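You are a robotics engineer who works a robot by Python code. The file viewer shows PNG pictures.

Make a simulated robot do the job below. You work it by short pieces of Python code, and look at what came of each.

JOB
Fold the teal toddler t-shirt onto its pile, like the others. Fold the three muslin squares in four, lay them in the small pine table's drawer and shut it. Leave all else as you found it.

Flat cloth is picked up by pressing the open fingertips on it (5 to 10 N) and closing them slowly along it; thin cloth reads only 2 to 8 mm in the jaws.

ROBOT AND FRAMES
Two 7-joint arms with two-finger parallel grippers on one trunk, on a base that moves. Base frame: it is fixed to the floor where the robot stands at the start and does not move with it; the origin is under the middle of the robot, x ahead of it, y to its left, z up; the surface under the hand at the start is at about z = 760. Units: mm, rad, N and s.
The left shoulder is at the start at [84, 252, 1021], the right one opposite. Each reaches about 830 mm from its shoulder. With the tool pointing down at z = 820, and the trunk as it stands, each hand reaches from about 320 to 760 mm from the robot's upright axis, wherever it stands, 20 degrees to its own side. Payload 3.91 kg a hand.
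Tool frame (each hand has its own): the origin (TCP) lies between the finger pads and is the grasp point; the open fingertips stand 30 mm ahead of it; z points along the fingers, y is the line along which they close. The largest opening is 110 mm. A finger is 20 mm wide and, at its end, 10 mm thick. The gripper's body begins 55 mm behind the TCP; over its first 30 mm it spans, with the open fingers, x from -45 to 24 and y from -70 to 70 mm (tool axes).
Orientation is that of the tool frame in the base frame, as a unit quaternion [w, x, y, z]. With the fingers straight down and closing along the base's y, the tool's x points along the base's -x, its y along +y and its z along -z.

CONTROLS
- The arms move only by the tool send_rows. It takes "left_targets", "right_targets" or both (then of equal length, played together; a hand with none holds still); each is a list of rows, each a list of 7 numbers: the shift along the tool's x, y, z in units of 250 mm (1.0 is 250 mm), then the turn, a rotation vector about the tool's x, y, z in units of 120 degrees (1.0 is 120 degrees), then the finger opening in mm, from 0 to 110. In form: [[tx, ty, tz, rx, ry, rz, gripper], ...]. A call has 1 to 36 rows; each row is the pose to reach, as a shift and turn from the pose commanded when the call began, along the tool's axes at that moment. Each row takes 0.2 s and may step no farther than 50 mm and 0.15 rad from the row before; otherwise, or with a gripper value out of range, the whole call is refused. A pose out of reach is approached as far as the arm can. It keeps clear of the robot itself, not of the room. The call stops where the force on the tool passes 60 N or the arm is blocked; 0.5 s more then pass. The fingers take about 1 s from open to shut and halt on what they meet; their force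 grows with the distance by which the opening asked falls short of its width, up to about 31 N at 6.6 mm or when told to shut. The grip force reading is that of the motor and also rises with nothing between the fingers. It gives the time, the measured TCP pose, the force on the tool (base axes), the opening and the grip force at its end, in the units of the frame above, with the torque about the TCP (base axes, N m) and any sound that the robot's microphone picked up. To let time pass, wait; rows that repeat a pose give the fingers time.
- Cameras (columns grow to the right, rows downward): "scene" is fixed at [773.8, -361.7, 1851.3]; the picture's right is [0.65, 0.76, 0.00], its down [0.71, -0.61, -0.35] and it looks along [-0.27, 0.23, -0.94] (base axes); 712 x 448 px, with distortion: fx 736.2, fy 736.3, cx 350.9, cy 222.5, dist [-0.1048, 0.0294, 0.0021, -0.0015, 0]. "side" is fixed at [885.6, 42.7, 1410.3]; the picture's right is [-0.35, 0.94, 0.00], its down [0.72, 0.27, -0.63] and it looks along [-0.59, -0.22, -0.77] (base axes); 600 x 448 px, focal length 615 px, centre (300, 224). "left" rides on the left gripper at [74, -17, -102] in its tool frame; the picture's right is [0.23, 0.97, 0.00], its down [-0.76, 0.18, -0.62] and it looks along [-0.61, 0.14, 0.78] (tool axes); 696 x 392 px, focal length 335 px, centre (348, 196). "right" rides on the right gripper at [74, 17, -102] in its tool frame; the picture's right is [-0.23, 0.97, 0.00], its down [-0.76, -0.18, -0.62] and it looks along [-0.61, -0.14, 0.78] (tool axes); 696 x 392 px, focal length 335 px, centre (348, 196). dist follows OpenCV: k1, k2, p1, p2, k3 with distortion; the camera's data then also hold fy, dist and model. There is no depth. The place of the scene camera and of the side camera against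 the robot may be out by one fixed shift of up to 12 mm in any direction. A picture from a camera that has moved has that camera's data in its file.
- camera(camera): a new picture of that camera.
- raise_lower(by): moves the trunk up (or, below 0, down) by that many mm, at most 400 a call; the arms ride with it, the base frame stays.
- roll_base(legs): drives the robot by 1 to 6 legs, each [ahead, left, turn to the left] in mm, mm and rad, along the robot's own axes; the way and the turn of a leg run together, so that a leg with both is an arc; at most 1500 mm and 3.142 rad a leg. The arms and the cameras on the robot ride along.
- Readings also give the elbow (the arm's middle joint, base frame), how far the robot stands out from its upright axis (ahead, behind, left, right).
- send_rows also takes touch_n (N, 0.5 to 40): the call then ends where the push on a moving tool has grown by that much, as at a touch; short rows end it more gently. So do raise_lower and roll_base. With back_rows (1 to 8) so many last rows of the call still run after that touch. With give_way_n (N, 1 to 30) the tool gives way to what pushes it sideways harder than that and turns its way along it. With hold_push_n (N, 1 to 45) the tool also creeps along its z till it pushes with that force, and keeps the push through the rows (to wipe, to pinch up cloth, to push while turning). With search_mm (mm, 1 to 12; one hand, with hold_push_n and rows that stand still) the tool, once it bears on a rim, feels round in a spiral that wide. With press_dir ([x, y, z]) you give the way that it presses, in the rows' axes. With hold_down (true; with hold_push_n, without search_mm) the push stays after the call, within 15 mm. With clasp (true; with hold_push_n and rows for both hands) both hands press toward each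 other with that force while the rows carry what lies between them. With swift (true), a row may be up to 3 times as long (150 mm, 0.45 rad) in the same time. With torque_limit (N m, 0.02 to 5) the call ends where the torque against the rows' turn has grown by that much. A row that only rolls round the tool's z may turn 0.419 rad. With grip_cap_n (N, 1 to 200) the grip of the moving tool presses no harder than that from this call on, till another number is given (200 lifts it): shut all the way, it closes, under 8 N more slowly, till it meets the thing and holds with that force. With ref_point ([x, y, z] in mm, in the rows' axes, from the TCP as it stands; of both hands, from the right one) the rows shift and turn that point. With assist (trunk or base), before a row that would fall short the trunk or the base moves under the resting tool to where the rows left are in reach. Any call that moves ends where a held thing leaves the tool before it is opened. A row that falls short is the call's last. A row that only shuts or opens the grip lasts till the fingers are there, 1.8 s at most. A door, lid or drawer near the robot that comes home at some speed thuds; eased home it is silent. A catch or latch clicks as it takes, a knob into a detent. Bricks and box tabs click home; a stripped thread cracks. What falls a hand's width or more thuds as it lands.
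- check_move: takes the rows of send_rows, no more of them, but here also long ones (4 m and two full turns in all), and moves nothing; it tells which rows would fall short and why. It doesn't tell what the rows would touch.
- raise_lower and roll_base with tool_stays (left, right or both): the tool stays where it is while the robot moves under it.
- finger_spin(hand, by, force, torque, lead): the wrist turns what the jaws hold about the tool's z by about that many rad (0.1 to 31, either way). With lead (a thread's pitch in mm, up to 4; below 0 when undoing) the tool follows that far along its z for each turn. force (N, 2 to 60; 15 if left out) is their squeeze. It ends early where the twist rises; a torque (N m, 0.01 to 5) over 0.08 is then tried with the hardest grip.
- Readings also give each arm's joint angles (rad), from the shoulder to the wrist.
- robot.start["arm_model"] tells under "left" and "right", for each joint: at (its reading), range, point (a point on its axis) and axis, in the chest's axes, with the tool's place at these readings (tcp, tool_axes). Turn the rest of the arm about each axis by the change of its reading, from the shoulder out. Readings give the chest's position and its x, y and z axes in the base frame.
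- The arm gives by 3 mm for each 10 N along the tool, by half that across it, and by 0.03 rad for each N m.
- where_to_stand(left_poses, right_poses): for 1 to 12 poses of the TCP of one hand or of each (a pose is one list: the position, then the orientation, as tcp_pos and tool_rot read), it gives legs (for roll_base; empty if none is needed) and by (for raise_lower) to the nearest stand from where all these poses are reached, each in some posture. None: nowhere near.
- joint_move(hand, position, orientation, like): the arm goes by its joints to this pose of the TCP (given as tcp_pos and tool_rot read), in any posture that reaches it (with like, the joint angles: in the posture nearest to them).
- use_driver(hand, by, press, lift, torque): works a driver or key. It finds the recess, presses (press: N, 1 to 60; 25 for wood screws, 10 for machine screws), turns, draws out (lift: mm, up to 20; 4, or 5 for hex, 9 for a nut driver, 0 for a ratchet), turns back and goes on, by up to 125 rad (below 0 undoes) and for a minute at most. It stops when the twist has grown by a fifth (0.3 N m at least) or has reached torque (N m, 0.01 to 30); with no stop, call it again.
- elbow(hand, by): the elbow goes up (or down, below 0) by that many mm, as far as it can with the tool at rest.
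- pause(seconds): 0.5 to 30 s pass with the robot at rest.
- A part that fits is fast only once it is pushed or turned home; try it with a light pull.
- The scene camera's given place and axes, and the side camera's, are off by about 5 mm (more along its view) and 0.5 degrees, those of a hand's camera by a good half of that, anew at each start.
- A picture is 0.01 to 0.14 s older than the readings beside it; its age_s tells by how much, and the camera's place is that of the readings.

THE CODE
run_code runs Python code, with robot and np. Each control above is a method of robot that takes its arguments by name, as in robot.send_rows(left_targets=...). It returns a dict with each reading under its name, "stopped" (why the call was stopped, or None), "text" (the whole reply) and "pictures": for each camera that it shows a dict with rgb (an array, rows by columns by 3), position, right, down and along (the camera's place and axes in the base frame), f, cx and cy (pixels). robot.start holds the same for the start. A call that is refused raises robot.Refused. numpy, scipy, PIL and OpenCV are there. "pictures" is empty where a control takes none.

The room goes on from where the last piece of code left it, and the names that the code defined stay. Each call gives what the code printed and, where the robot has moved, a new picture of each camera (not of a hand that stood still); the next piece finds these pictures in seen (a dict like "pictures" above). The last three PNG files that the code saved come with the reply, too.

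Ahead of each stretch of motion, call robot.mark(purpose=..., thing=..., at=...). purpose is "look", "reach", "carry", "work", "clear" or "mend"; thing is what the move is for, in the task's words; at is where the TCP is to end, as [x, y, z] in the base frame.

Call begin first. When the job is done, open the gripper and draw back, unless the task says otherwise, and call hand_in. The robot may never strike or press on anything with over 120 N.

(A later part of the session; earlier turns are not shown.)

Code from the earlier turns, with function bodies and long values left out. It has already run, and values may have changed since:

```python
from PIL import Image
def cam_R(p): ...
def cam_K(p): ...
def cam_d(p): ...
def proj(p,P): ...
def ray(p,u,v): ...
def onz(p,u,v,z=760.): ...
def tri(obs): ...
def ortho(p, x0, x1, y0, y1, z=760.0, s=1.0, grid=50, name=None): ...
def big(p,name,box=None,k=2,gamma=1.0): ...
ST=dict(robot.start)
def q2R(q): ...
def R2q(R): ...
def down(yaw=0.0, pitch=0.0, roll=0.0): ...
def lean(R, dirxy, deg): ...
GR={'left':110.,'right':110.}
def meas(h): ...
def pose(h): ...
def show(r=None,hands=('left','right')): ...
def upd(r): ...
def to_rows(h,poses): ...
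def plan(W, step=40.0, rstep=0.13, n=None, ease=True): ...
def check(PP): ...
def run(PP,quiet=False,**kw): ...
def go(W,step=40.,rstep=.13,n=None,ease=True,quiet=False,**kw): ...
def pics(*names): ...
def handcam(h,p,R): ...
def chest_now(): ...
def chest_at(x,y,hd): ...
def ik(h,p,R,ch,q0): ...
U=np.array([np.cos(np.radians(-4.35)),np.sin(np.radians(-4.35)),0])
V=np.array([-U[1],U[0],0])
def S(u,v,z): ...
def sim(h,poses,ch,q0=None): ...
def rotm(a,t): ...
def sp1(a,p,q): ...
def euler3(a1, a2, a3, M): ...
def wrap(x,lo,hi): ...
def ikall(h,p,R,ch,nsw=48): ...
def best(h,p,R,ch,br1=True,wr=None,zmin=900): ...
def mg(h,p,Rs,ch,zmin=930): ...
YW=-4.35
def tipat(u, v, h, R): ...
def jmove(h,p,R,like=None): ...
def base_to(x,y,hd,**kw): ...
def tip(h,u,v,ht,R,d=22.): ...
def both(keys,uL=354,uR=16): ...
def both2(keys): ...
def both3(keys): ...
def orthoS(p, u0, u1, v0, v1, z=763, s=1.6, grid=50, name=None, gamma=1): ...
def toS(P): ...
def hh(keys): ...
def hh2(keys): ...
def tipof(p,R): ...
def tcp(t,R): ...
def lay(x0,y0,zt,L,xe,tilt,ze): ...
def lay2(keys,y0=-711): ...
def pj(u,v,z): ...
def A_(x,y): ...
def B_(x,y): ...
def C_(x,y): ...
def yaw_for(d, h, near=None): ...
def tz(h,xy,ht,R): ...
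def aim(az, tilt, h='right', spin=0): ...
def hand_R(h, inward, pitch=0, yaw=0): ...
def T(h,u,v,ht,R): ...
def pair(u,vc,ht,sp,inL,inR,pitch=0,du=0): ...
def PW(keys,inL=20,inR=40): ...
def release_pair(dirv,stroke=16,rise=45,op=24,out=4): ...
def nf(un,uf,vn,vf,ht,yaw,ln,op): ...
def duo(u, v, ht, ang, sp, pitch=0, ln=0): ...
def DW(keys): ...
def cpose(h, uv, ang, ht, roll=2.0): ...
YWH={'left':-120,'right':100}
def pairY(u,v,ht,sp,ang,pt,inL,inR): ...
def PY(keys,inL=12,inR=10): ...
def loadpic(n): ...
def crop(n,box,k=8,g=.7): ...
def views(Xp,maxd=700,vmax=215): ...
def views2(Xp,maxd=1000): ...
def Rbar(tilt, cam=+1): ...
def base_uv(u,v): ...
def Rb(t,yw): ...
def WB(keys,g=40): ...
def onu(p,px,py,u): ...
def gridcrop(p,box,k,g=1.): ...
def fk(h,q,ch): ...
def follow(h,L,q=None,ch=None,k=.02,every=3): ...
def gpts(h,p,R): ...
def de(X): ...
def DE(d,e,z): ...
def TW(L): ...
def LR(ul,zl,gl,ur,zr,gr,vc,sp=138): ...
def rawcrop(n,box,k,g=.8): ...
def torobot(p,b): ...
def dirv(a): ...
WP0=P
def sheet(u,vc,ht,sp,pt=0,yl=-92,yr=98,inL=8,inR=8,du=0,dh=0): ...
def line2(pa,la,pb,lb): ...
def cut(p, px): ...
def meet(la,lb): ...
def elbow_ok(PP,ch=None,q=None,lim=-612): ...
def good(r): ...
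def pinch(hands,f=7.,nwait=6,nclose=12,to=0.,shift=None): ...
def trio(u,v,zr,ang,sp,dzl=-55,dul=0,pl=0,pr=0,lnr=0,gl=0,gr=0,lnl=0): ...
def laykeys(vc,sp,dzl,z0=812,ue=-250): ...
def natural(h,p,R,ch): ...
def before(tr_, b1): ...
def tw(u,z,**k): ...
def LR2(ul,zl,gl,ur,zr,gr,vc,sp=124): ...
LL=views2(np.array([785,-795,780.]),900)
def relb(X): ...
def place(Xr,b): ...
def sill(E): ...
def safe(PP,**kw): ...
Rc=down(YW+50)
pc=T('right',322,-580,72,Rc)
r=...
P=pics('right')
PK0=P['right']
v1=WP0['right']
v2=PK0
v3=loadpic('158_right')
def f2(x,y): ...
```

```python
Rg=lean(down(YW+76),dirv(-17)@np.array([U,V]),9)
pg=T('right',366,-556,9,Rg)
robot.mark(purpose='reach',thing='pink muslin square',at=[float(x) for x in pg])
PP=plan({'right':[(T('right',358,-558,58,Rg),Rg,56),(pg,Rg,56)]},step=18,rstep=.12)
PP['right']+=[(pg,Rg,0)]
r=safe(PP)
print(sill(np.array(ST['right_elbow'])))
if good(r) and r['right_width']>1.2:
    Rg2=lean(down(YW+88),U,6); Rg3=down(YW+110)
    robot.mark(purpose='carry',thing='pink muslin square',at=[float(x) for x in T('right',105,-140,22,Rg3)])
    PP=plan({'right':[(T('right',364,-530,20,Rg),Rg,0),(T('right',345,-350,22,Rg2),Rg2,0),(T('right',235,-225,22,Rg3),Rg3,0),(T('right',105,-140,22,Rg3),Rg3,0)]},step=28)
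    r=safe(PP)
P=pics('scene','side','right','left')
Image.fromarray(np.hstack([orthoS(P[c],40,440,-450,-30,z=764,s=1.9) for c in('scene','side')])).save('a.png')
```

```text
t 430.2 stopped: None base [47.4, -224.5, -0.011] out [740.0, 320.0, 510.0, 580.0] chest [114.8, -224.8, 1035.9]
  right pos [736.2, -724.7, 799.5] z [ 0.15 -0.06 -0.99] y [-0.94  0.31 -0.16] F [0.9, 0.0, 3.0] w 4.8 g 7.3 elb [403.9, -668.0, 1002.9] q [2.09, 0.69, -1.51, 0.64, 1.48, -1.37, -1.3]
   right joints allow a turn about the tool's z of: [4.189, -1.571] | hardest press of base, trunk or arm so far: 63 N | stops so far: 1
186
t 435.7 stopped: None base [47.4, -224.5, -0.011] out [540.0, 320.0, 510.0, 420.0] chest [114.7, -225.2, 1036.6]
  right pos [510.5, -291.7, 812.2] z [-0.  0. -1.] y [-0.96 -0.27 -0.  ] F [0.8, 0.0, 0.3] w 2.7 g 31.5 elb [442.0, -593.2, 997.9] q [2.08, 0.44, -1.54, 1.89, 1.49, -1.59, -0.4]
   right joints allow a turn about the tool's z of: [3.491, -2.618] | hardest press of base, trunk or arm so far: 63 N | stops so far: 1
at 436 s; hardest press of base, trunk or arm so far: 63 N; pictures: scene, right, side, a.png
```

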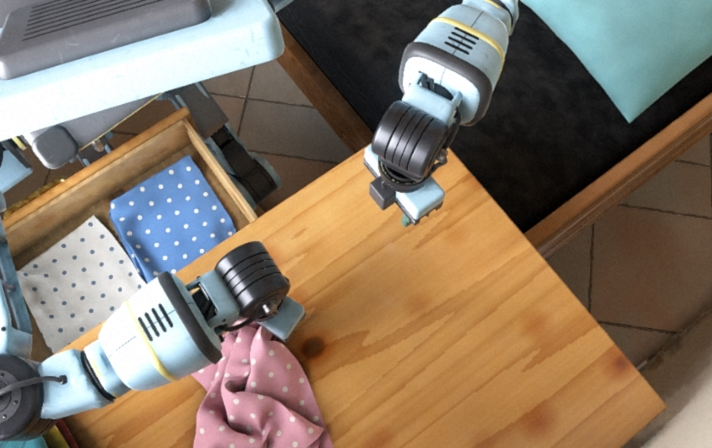

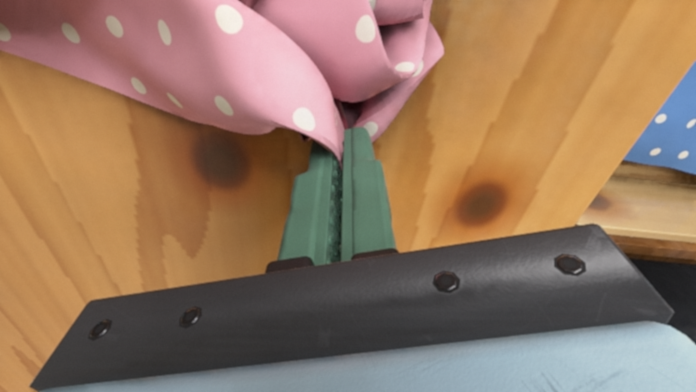

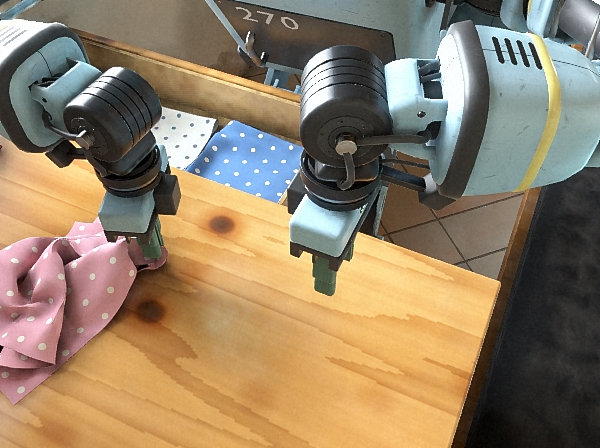

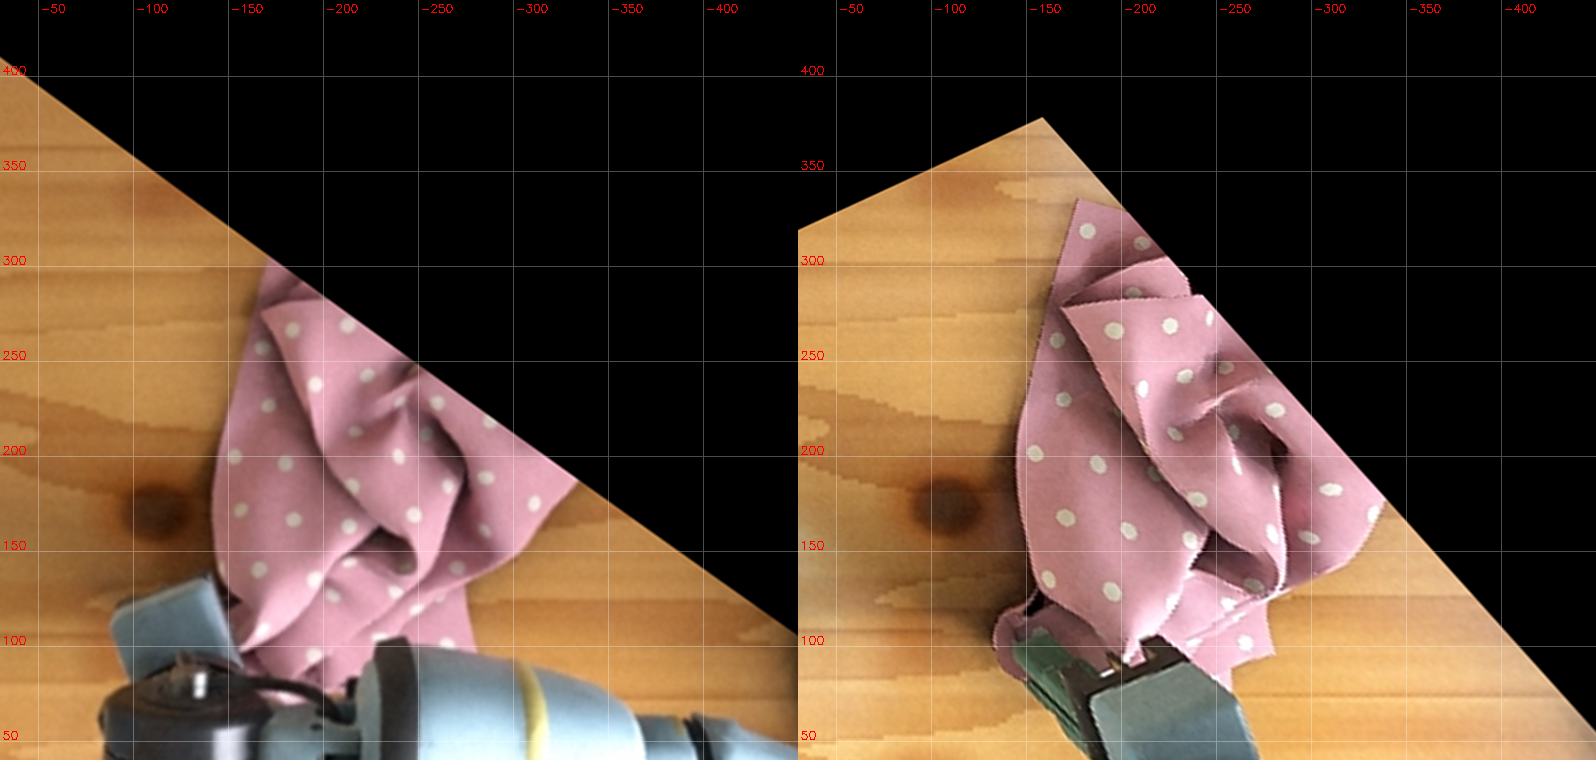

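```python
big(P['side'],'a.png',(0,200,190,420),k=6); big(P['scene'],'b.png',(170,300,350,448),k=6)
Image.fromarray(np.hstack([orthoS(P['side'],60,160,-320,-220,z=762,s=7,grid=10),orthoS(P['side'],260,360,-240,-140,z=762,s=7,grid=10)])).save('c.png')
```

```text
at 436 s; hardest press of base, trunk or arm so far: 63 N; pictures: a.png, b.png, c.png
```

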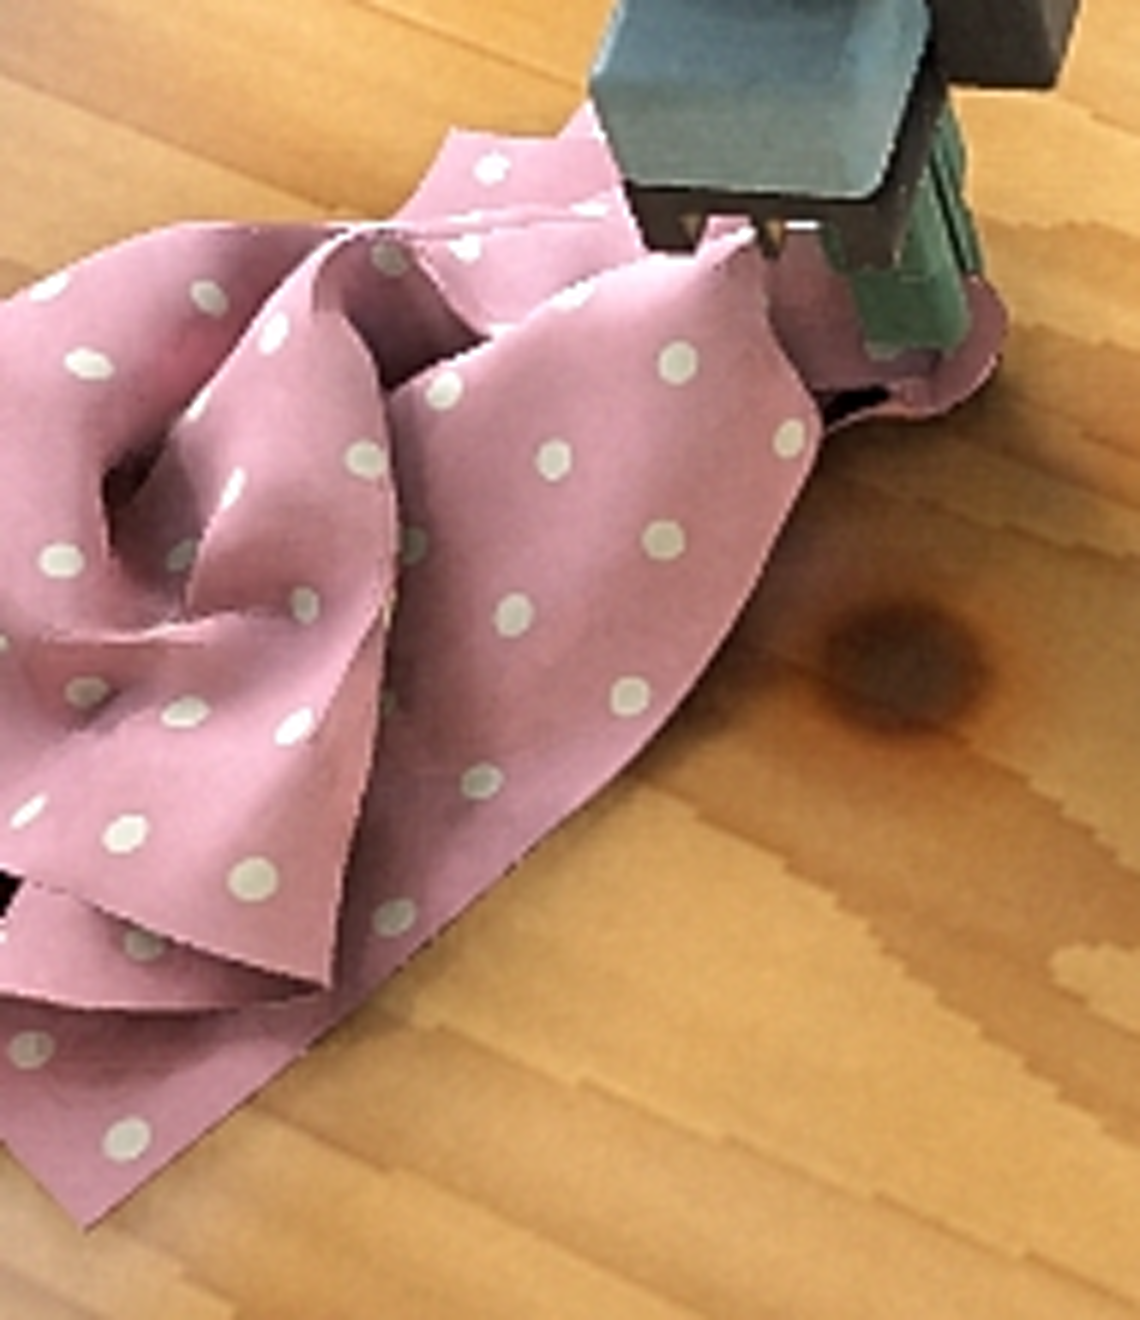

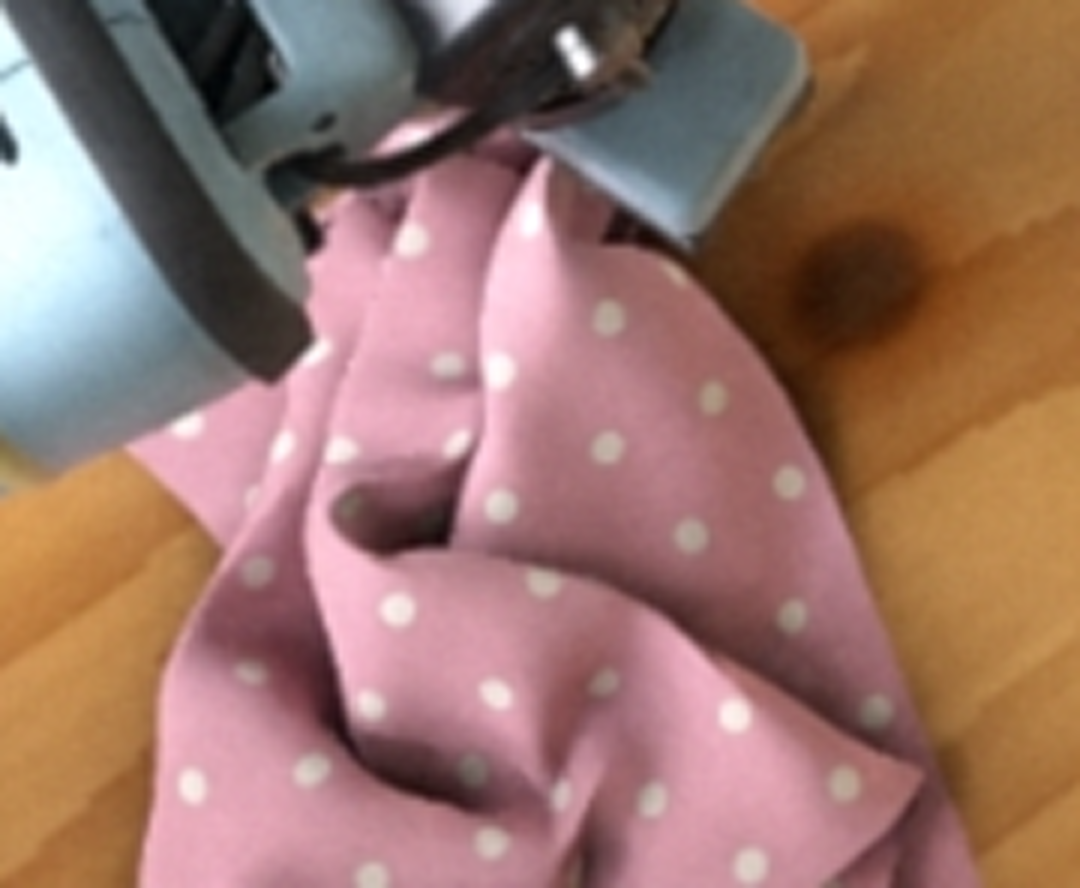

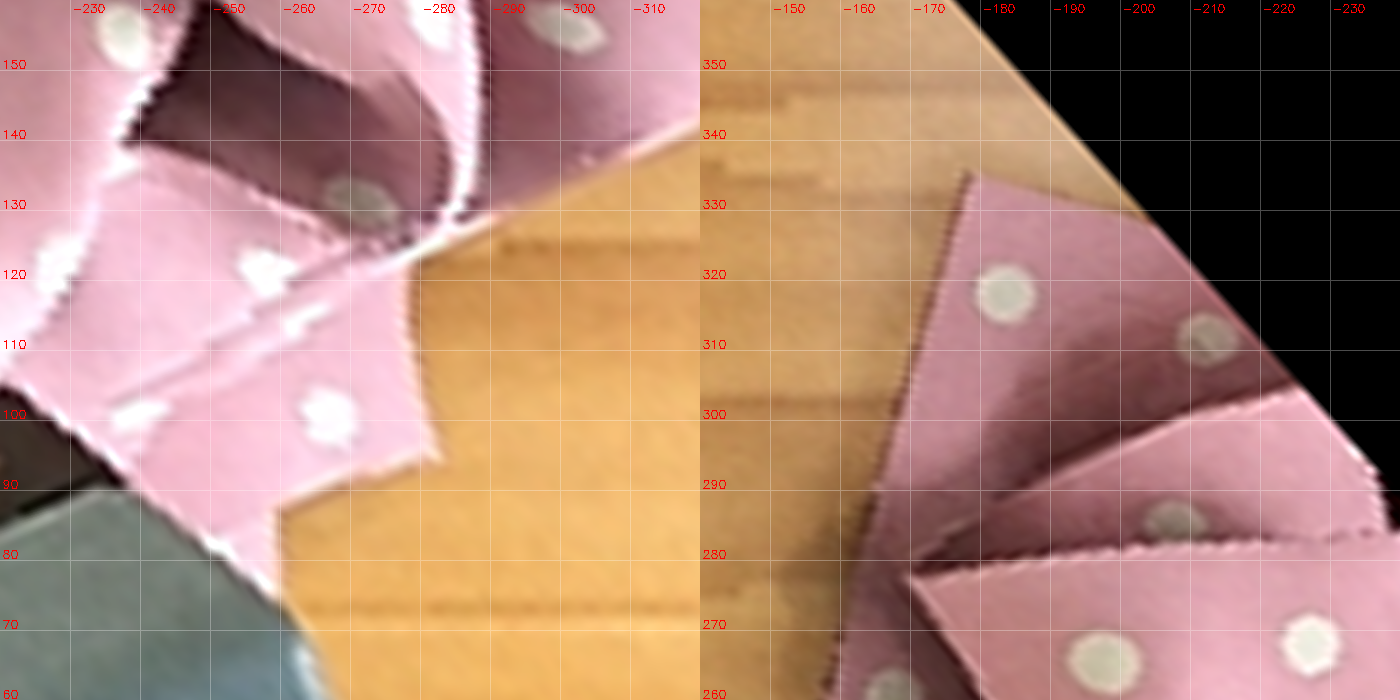

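```python
YWH['left']=-190
pC,RC,sC=cpose('left',(222,-160),-104,62,roll=1.5)
Rr=down(YW+100)
robot.mark(purpose='reach',thing='pink muslin square',at=[float(x) for x in pC-[0,0,62]])
PP=plan({'right':[(T('right',50,-120,22,down(YW+104)),down(YW+104),0),(T('right',-4,-100,22,Rr),Rr,0)],'left':[(T('left',200,-10,105,down(YW-145)),down(YW-145),38),(pC,RC,38)]},step=30,rstep=.13)
print(len(PP['left'])); r=safe(PP)
P=pics('scene','side','right','left')
Image.fromarray(np.hstack([orthoS(P['left'],160,300,-230,-90,z=765,s=5,grid=10),orthoS(P['scene'],-60,290,-380,-30,z=764,s=2)])).save('a.png')
```

```text
17
t 439.8 stopped: None base [47.4, -224.5, -0.011] out [680.0, 320.0, 320.0, 380.0] chest [114.8, -225.2, 1036.6]
  right pos [404.3, -243.8, 811.5] z [ 0. -0. -1.] y [-0.99 -0.1  -0.  ] F [0.8, 0.1, 0.5] w 2.7 g 31.0 elb [455.1, -547.9, 994.0] q [2.07, 0.3, -1.56, 2.14, 1.48, -1.61, 0.16]
  left pos [626.6, -320.3, 855.7] z [-0.01 -0.02 -1.  ] y [-0.32 -0.95  0.03] F [-0.3, -0.5, -0.3] w 37.4 g 0.0 elb [454.9, -61.1, 1038.1] q [2.21, -0.17, -1.57, 0.9, 1.63, -1.57, -2.39]
   left joints allow a turn about the tool's z of: [0.524, -5.411] | right joints allow a turn about the tool's z of: [2.793, -3.142] | hardest press of base, trunk or arm so far: 63 N | stops so far: 1
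at 440 s; hardest press of base, trunk or arm so far: 63 N; pictures: scene, right, left, side, a.png
```

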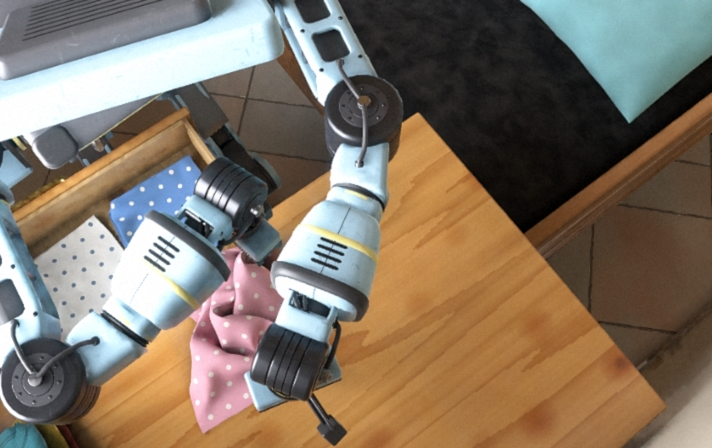

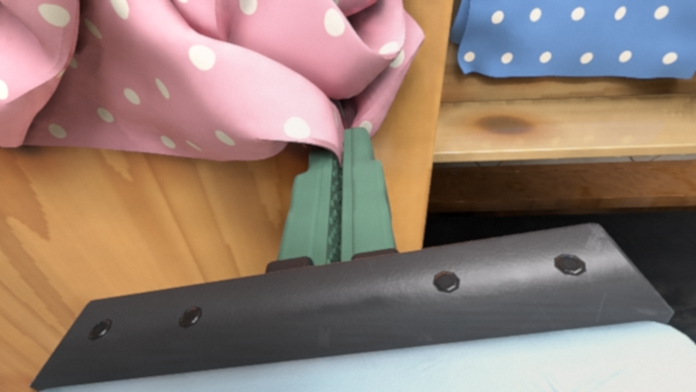

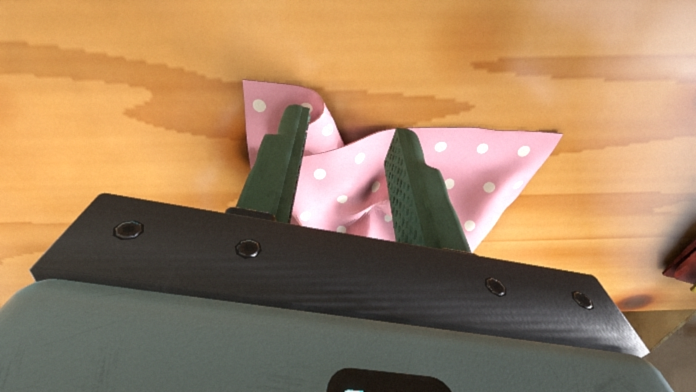

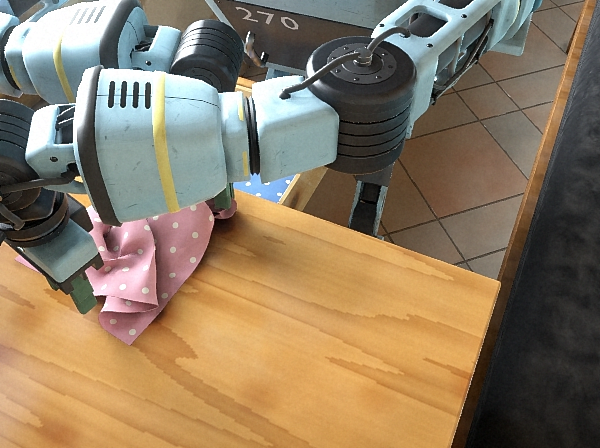

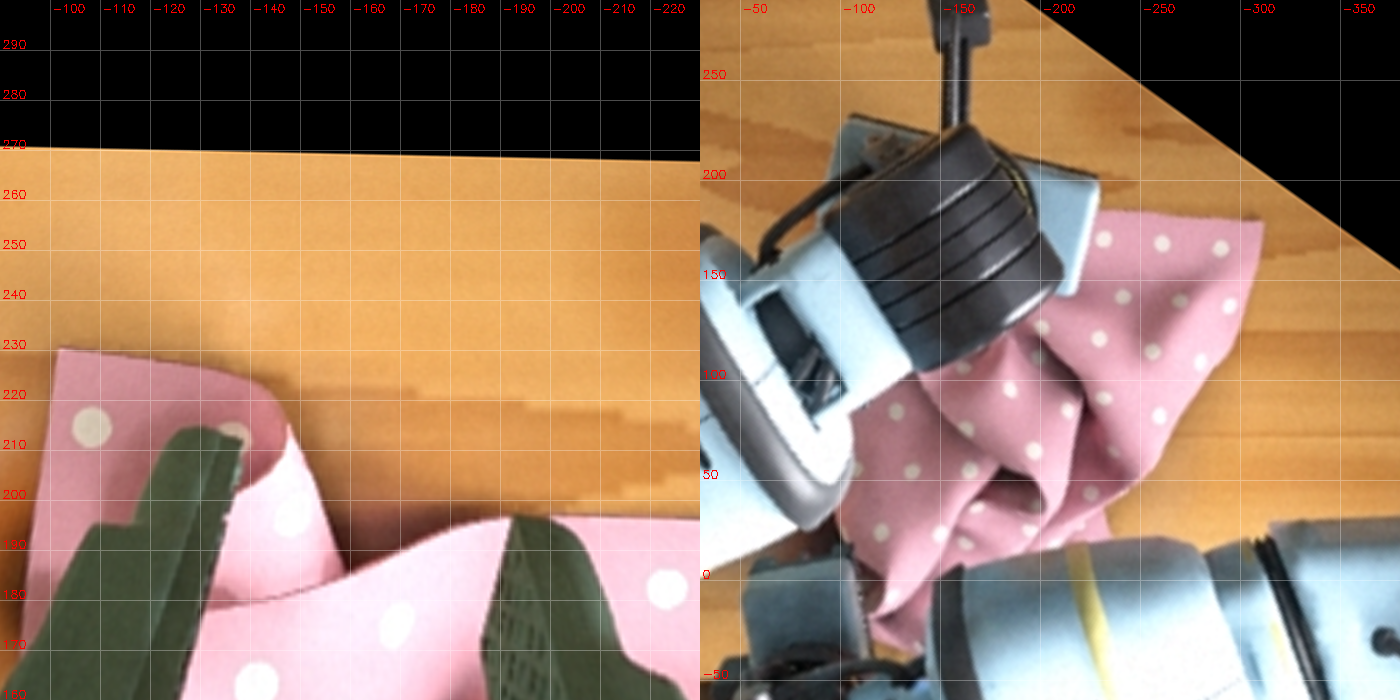

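```python
YWH['left']=-95; YWH['right']=90
pr,Rr=meas('right')
robot.mark(purpose='clear',thing='pink muslin square',at=[float(x) for x in pr+[0,0,55]])
pC,RC,sC=cpose('left',(218,-110),174,42,roll=1.5)
pF,RF_,sF=cpose('right',(173,-296),176,48,roll=1.5)
pl,Rl=meas('left')
r=safe({'right':[(pr+[0,0,1],Rr,16),(pr+[0,0,6],Rr,30),(pr+[0,0,28],Rr,34)]},quiet=True)
robot.mark(purpose='reach',thing='pink muslin square',at=[float(x) for x in pF-[0,0,48]])
PP=plan({'right':[(T('right',15,-135,82,down(YW+98)),down(YW+98),36),(T('right',120,-262,80,down(YW+90)),down(YW+90),38),(pF,RF_,38)],
         'left':[(T('left',222,-148,66,down(YW-170)),down(YW-170),38),(T('left',220,-122,60,down(YW-122)),down(YW-122),38),(pC,RC,38)]},step=34,rstep=.135)
if good(r): r=safe(PP)
P=pics('right','left')
Image.fromarray(np.hstack([orthoS(P['left'],160,280,-170,-50,z=765,s=5,grid=10),orthoS(P['right'],120,240,-360,-240,z=761,s=5,grid=10)])).save('a.png')
```

```text
t 444.4 stopped: None base [47.4, -224.5, -0.011] out [640.0, 320.0, 310.0, 540.0] chest [114.8, -225.2, 1036.6]
  right pos [566.9, -452.7, 837.9] z [-0.02  0.   -1.  ] y [-0.99  0.14  0.02] F [0.6, -0.1, 0.5] w 37.1 g 0.0 elb [382.1, -695.9, 1009.0] q [2.09, 0.79, -1.46, 1.81, 1.55, -1.65, -0.42]
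  left pos [627.0, -270.2, 835.4] z [-0.02  0.   -1.  ] y [ 0.98 -0.18 -0.02] F [-0.2, -0.5, -0.3] w 37.4 g 0.0 elb [465.1, -12.2, 1034.0] q [2.2, -0.02, -1.63, 1.07, 1.64, -1.55, -0.65]
   left joints allow a turn about the tool's z of: [2.269, -3.665] | right joints allow a turn about the tool's z of: [3.316, -2.443] | hardest press of base, trunk or arm so far: 63 N | stops so far: 1
at 444 s; hardest press of base, trunk or arm so far: 63 N; pictures: scene, right, left, side, a.png
```

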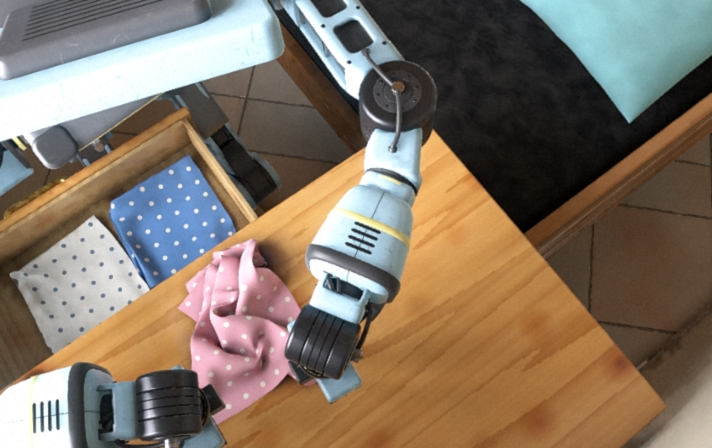

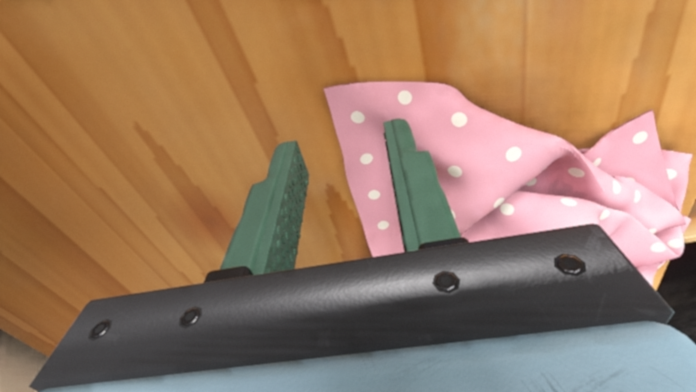

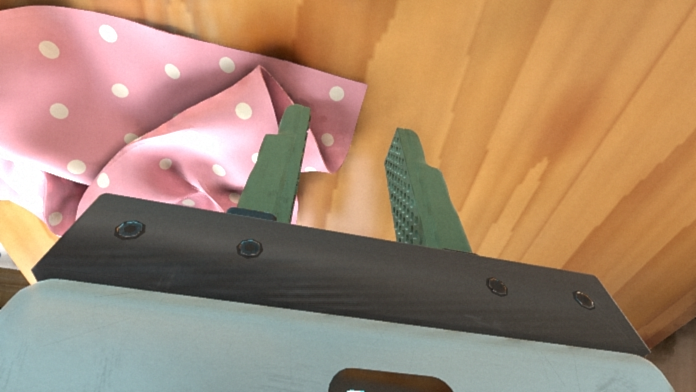

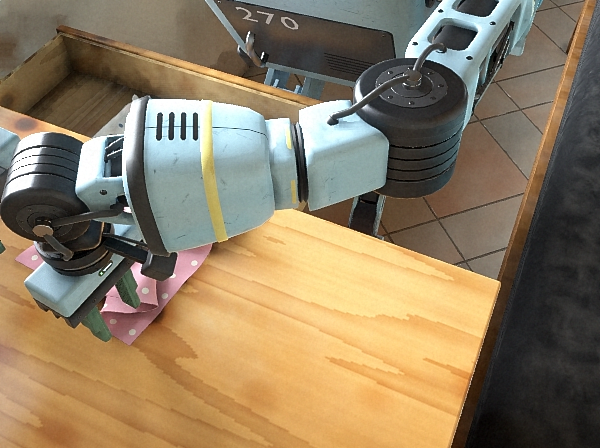

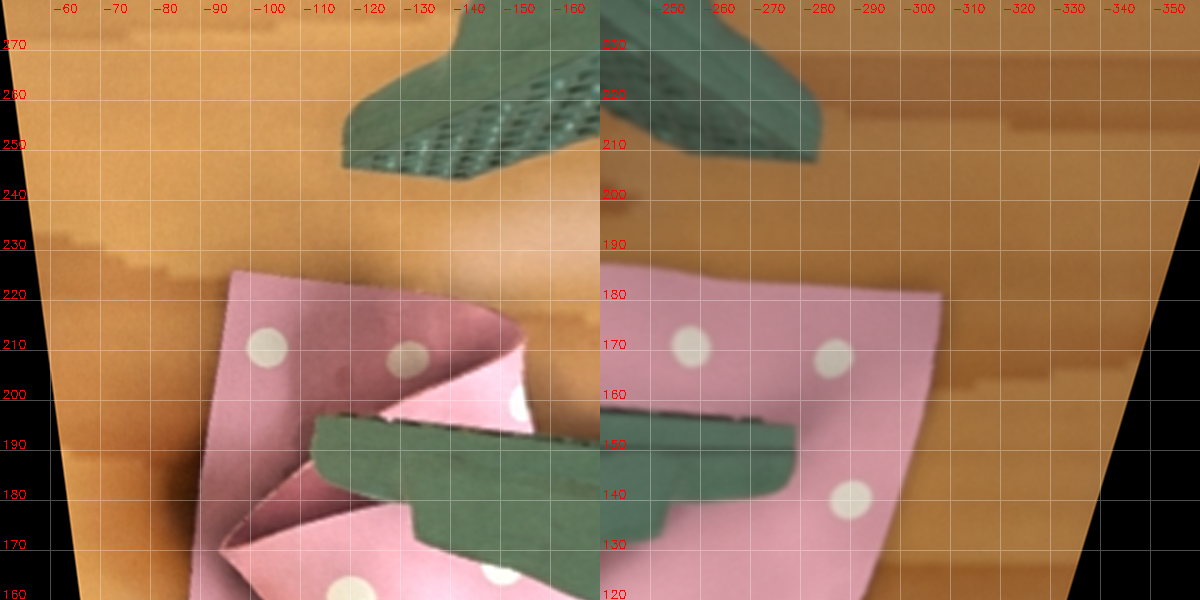

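```python
import inspect
P=pics('scene','side','left','right')
a=orthoS(P['left'],140,280,-190,-40,z=765,s=4,grid=20)
b=orthoS(P['right'],100,240,-380,-230,z=761,s=4,grid=20)
Image.fromarray(np.hstack([a,b])).save('o.png')
Image.fromarray(P['scene']['rgb']).resize((1424,896),Image.LANCZOS).save('sc.png')
Image.fromarray(np.vstack([P['left']['rgb'],P['right']['rgb']])).save('h.png')
for h in('left','right'):
    p,R=meas(h); print(h,toS(tipof(p,R)),GR[h])
```

```text
left [ 218.25144083 -109.31570866  805.40780546] 38.0
right [ 172.12355903 -295.98855684  807.90870701] 38.0
at 444 s; hardest press of base, trunk or arm so far: 63 N; pictures: o.png, sc.png, h.png
```

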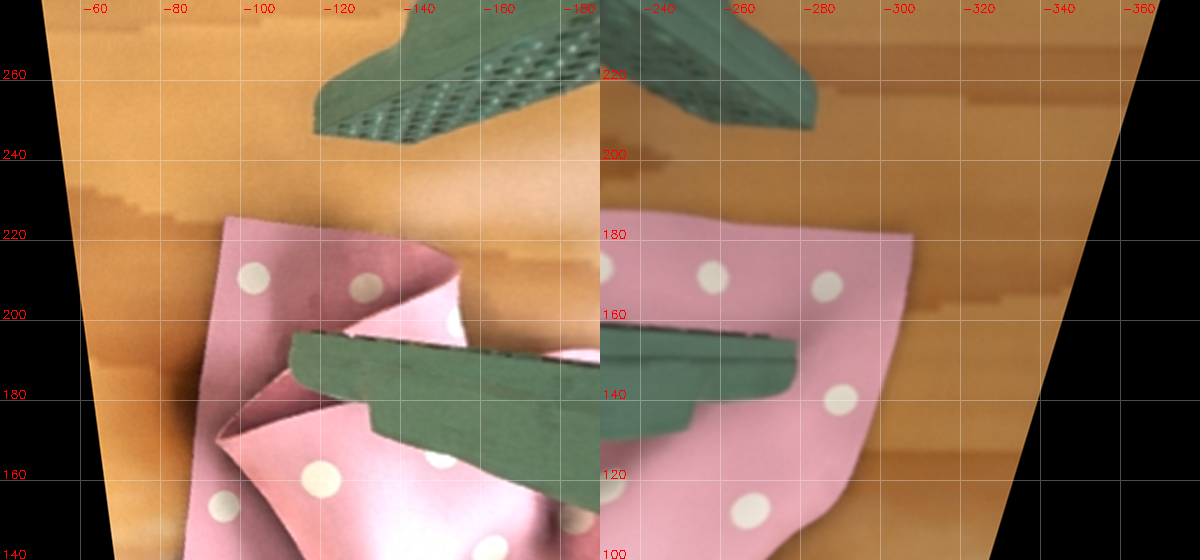

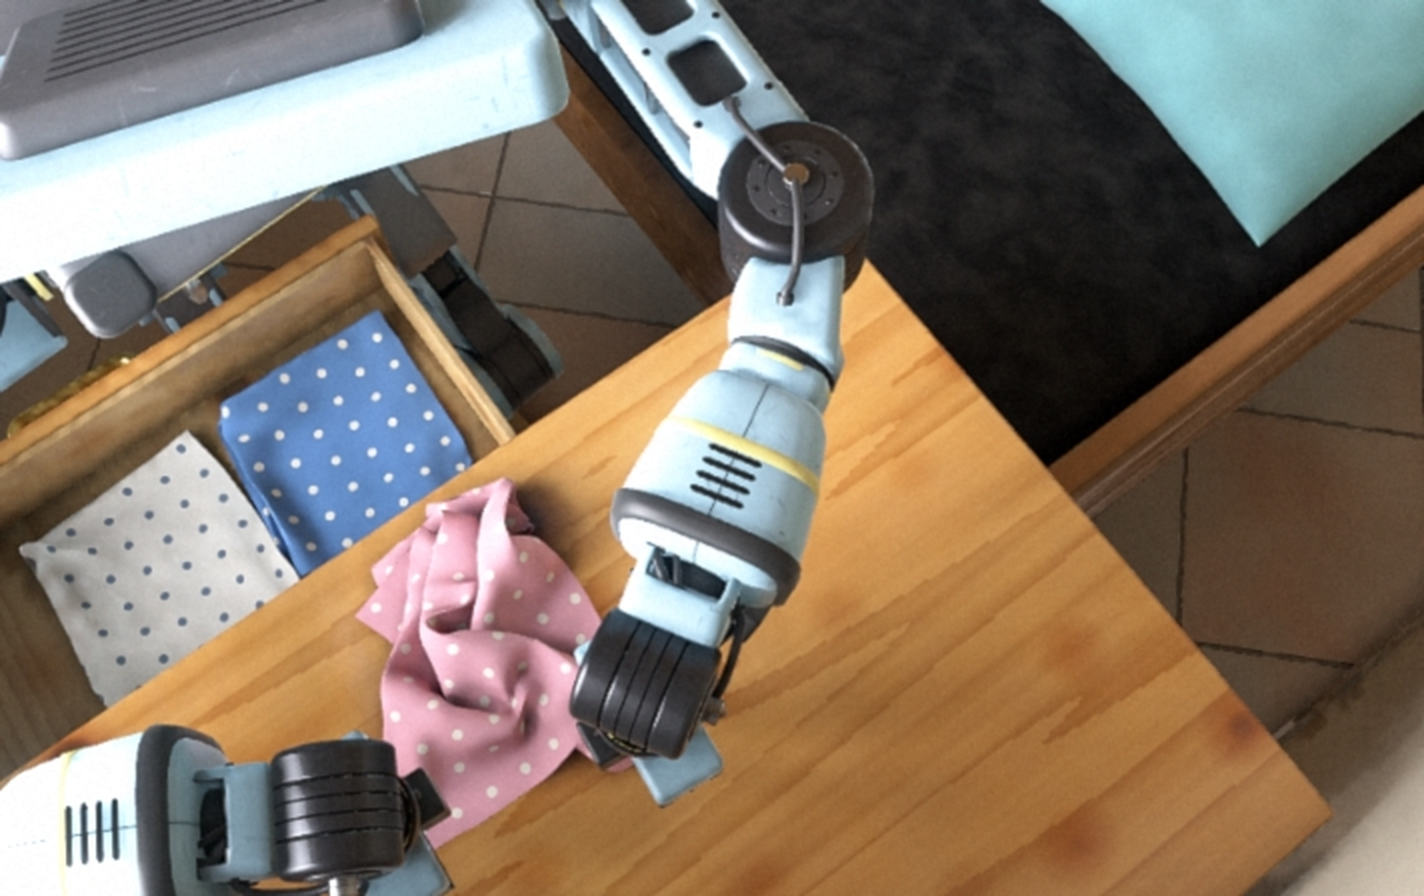

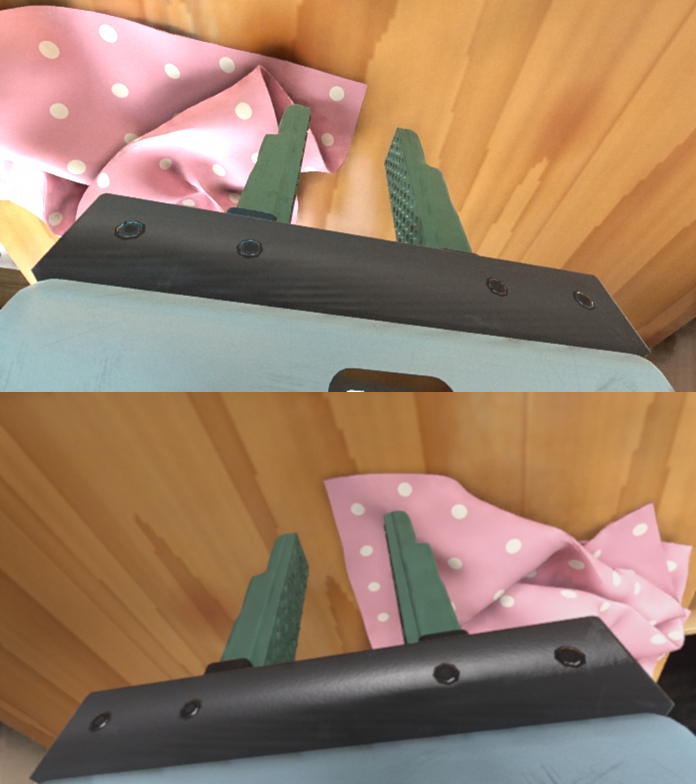

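```python
pL,RL,sL=cpose('left',(214.2,-102.3),174,4,roll=1.5)
pR,RR,sR=cpose('right',(170.6,-298),176,4,roll=1.5)
robot.mark(purpose='reach',thing='pink muslin square',at=[float(x) for x in pL])
W={'left':[(pL+[0,0,14]+3*U,RL,32),(pL,RL,32)],'right':[(pR+[0,0,16],RR,32),(pR,RR,32)]}
r=safe(plan(W,step=14))
if good(r):
    r=pinch(('left','right'),f=7,nclose=11,shift={'left':sL*9,'right':sR*9})
    P=pics('left','right')
    Image.fromarray(np.vstack([P['left']['rgb'],P['right']['rgb']])).resize((1044,1176),Image.LANCZOS).save('h.png')
```

```text
t 445.6 stopped: None base [47.4, -224.5, -0.011] out [630.0, 320.0, 310.0, 540.0] chest [114.9, -225.0, 1035.6]
  left pos [623.5, -262.9, 798.2] z [-0.02  0.   -1.  ] y [ 0.98 -0.18 -0.02] F [-0.2, -0.6, -0.4] w 33.5 g 0.1 elb [465.9, -2.9, 1017.1] q [2.16, 0.01, -1.67, 1.12, 1.62, -1.49, -0.64]
  right pos [564.9, -454.2, 793.9] z [-0.02  0.   -1.  ] y [-0.99  0.14  0.02] F [0.6, 0.2, 0.5] w 33.1 g 0.1 elb [379.1, -697.1, 988.2] q [2.02, 0.8, -1.49, 1.82, 1.48, -1.58, -0.43]
   left joints allow a turn about the tool's z of: [2.269, -3.665] | right joints allow a turn about the tool's z of: [3.316, -2.443] | hardest press of base, trunk or arm so far: 63 N | stops so far: 1
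t 451.6 stopped: None base [47.4, -224.5, -0.011] out [620.0, 320.0, 310.0, 540.0] chest [114.3, -225.0, 1035.7]
  left pos [615.0, -261.9, 793.2] z [-0.03  0.   -1.  ] y [ 0.98 -0.18 -0.03] F [1.7, -1.2, 7.4] w 1.6 g 25.1 elb [466.1, 3.0, 1013.0] q [2.15, 0.03, -1.67, 1.16, 1.61, -1.48, -0.61]
  right pos [556.3, -452.7, 787.7] z [-0.02  0.   -1.  ] y [-0.99  0.14  0.02] F [1.6, -0.3, 8.0] w 2.0 g 30.6 elb [376.0, -700.0, 984.1] q [2.0, 0.81, -1.49, 1.84, 1.47, -1.57, -0.4]
   left joints allow a turn about the tool's z of: [2.269, -3.665] | right joints allow a turn about the tool's z of: [3.316, -2.618] | hardest press of base, trunk or arm so far: 63 N | stops so far: 1
at 452 s; hardest press of base, trunk or arm so far: 63 N; pictures: scene, right, left, side, h.png
```

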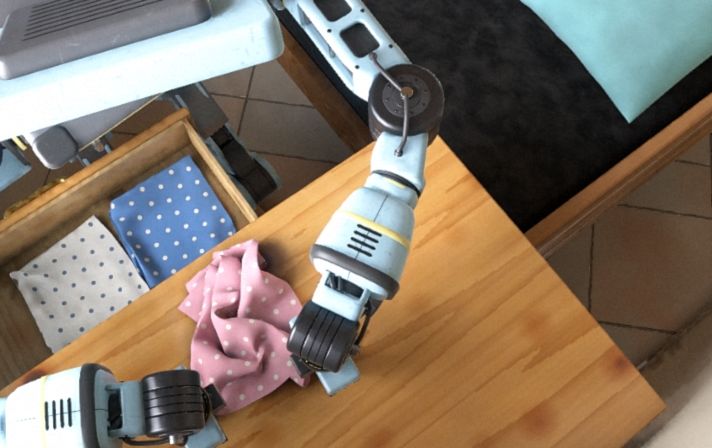

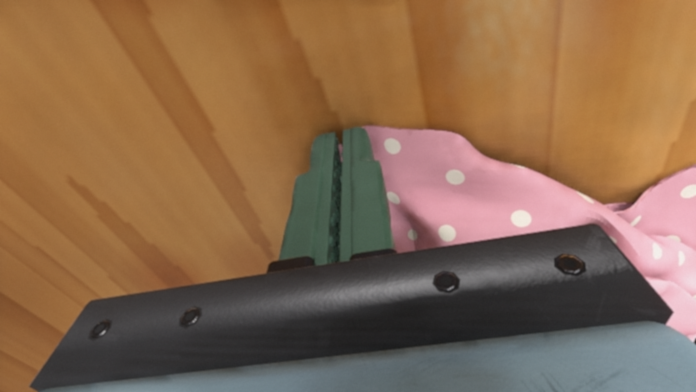

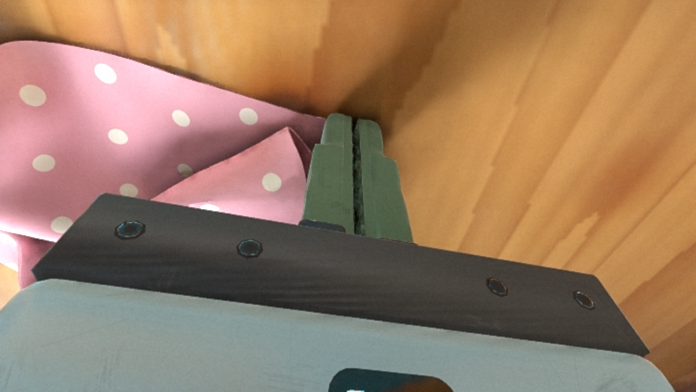

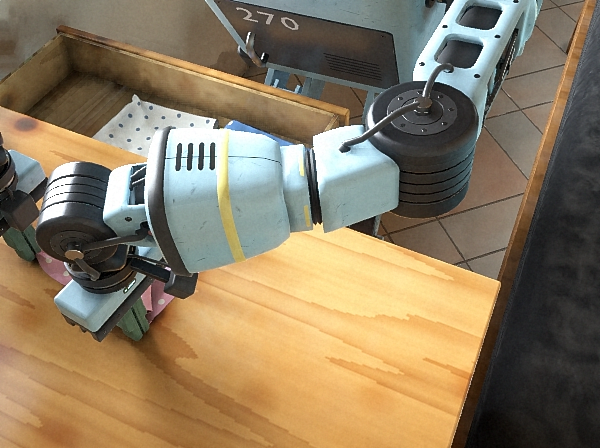

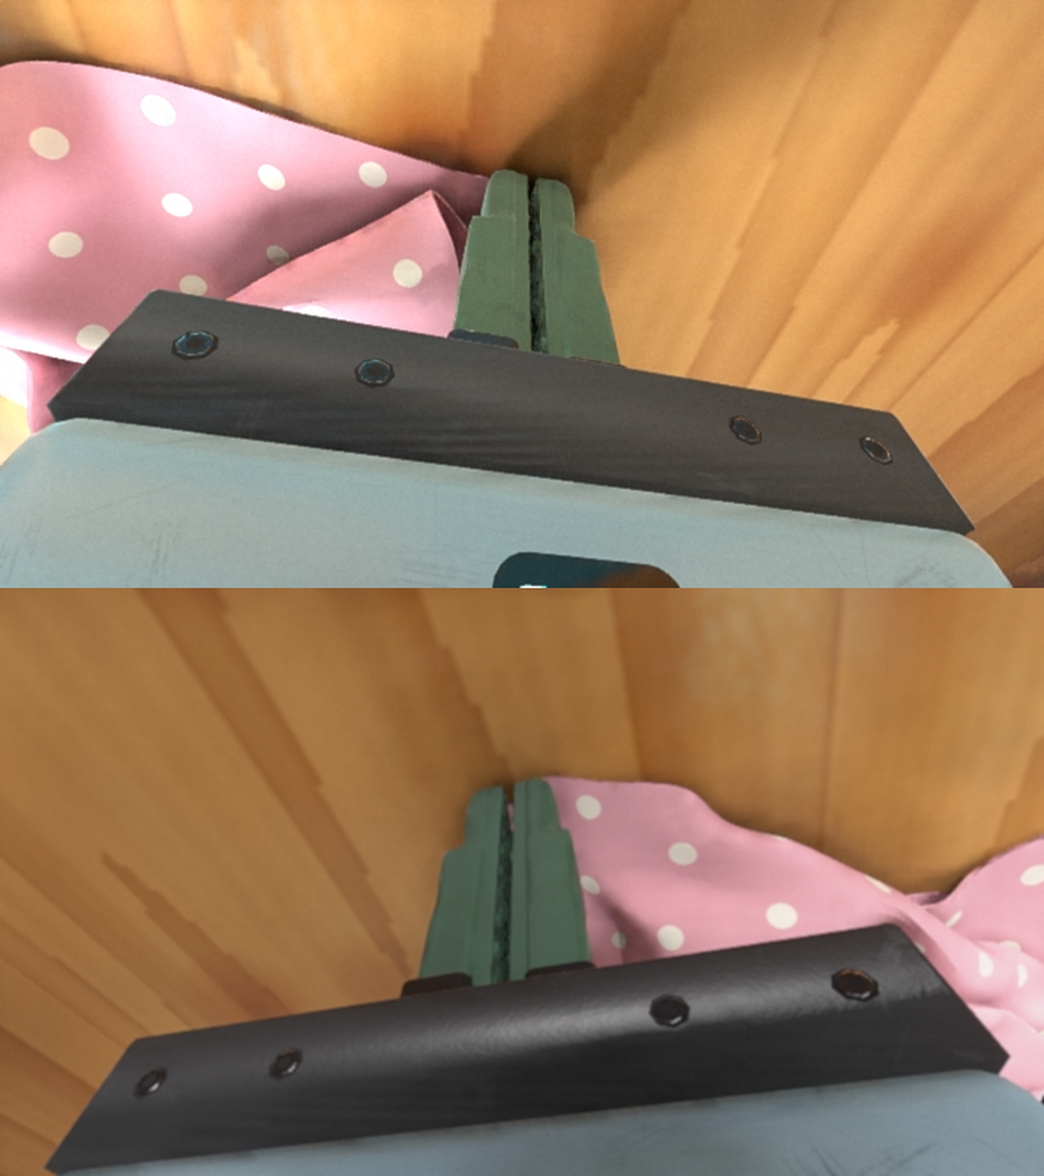

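```python
for h in('left','right'):
    p,R=meas(h); print(h,toS(tipof(p,R)))
kw=dict(yl=-93,yr=89,inL=0,inR=0)
L=[sheet(184,-198,45,205,0,du=20,**kw),sheet(195,-165,150,255,4,du=10,**kw),sheet(208,-130,290,300,9,du=2,**kw)]
PP=plan(TW(L),step=30)
print(check(PP))
L2=L+[sheet(215,-115,368,332,12,**kw),sheet(255,-115,348,332,16,**kw),sheet(243,-115,316,332,15,**kw),sheet(150,-115,258,332,10,**kw),sheet(26,-115,214,332,5,**kw)]
P2=plan(TW(L2),step=45); print(len(P2['left']),check(P2))
o=follow('right',P2['right'],every=0); print(min(sill(x[3]) for x in o),min(toS(x[3])[1] for x in o))
```

```text
left [ 205.52810172 -102.0748697   763.21085039]
right [ 161.59681595 -296.74945107  757.70767471]
every row is in reach
19 every row is in reach
148 -579.8620863293653
at 452 s; hardest press of base, trunk or arm so far: 63 N; pictures: scene, side
```

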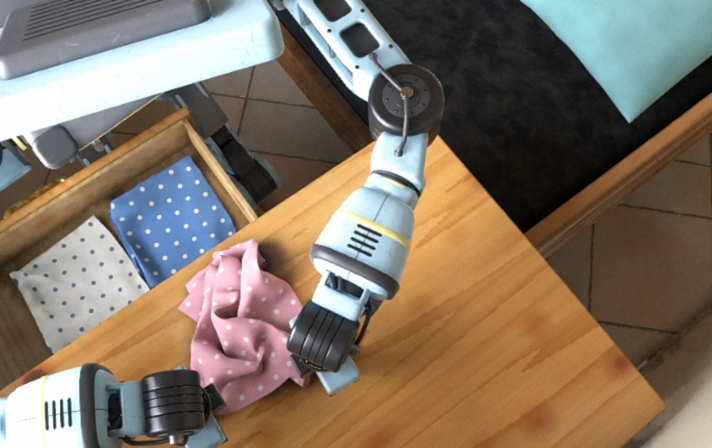

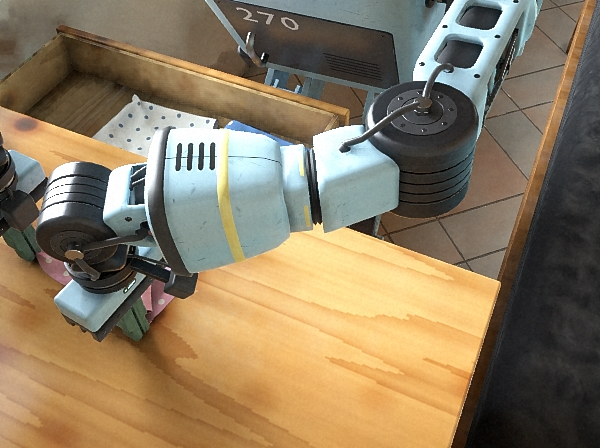

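```python
L=[sheet(184,-198,45,205,0,du=20,**kw),sheet(195,-165,150,255,4,du=10,**kw),sheet(208,-130,290,300,9,du=2,**kw),sheet(218,-115,366,322,12,**kw)]
robot.mark(purpose='carry',thing='pink muslin square',at=[float(x) for x in L[-1][0][0]])
r=safe(plan(TW(L),step=30))
P=pics('scene','side','left','right')
Image.fromarray(P['scene']['rgb']).resize((1424,896),Image.LANCZOS).save('sc.png')
Image.fromarray(P['side']['rgb']).resize((1200,896),Image.LANCZOS).save('sd.png')
```

```text
t 455.3 stopped: None base [47.4, -224.5, -0.011] out [630.0, 320.0, 390.0, 470.0] chest [115.1, -225.5, 1036.2]
  left pos [631.5, -115.6, 1156.7] z [ 0.21 -0.01 -0.98] y [ 0.97 -0.13  0.21] F [-0.3, -0.5, -0.5] w 1.6 g 24.6 elb [414.0, 91.7, 1194.0] q [2.7, 0.29, -1.43, 1.12, 1.76, -1.9, -0.81]
  right pos [607.3, -437.8, 1151.3] z [ 0.2  -0.01 -0.98] y [-0.97  0.1  -0.2 ] F [0.5, 0.1, 0.2] w 2.0 g 31.5 elb [388.0, -625.9, 1176.1] q [2.68, 0.55, -1.39, 1.33, 1.75, -1.97, -0.64]
   left joints allow a turn about the tool's z of: [2.094, -3.84] | right joints allow a turn about the tool's z of: [3.665, -2.269] | hardest press of base, trunk or arm so far: 63 N | stops so far: 1
at 457 s; hardest press of base, trunk or arm so far: 63 N; pictures: scene, right, left, side, sc.png, sd.png
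```

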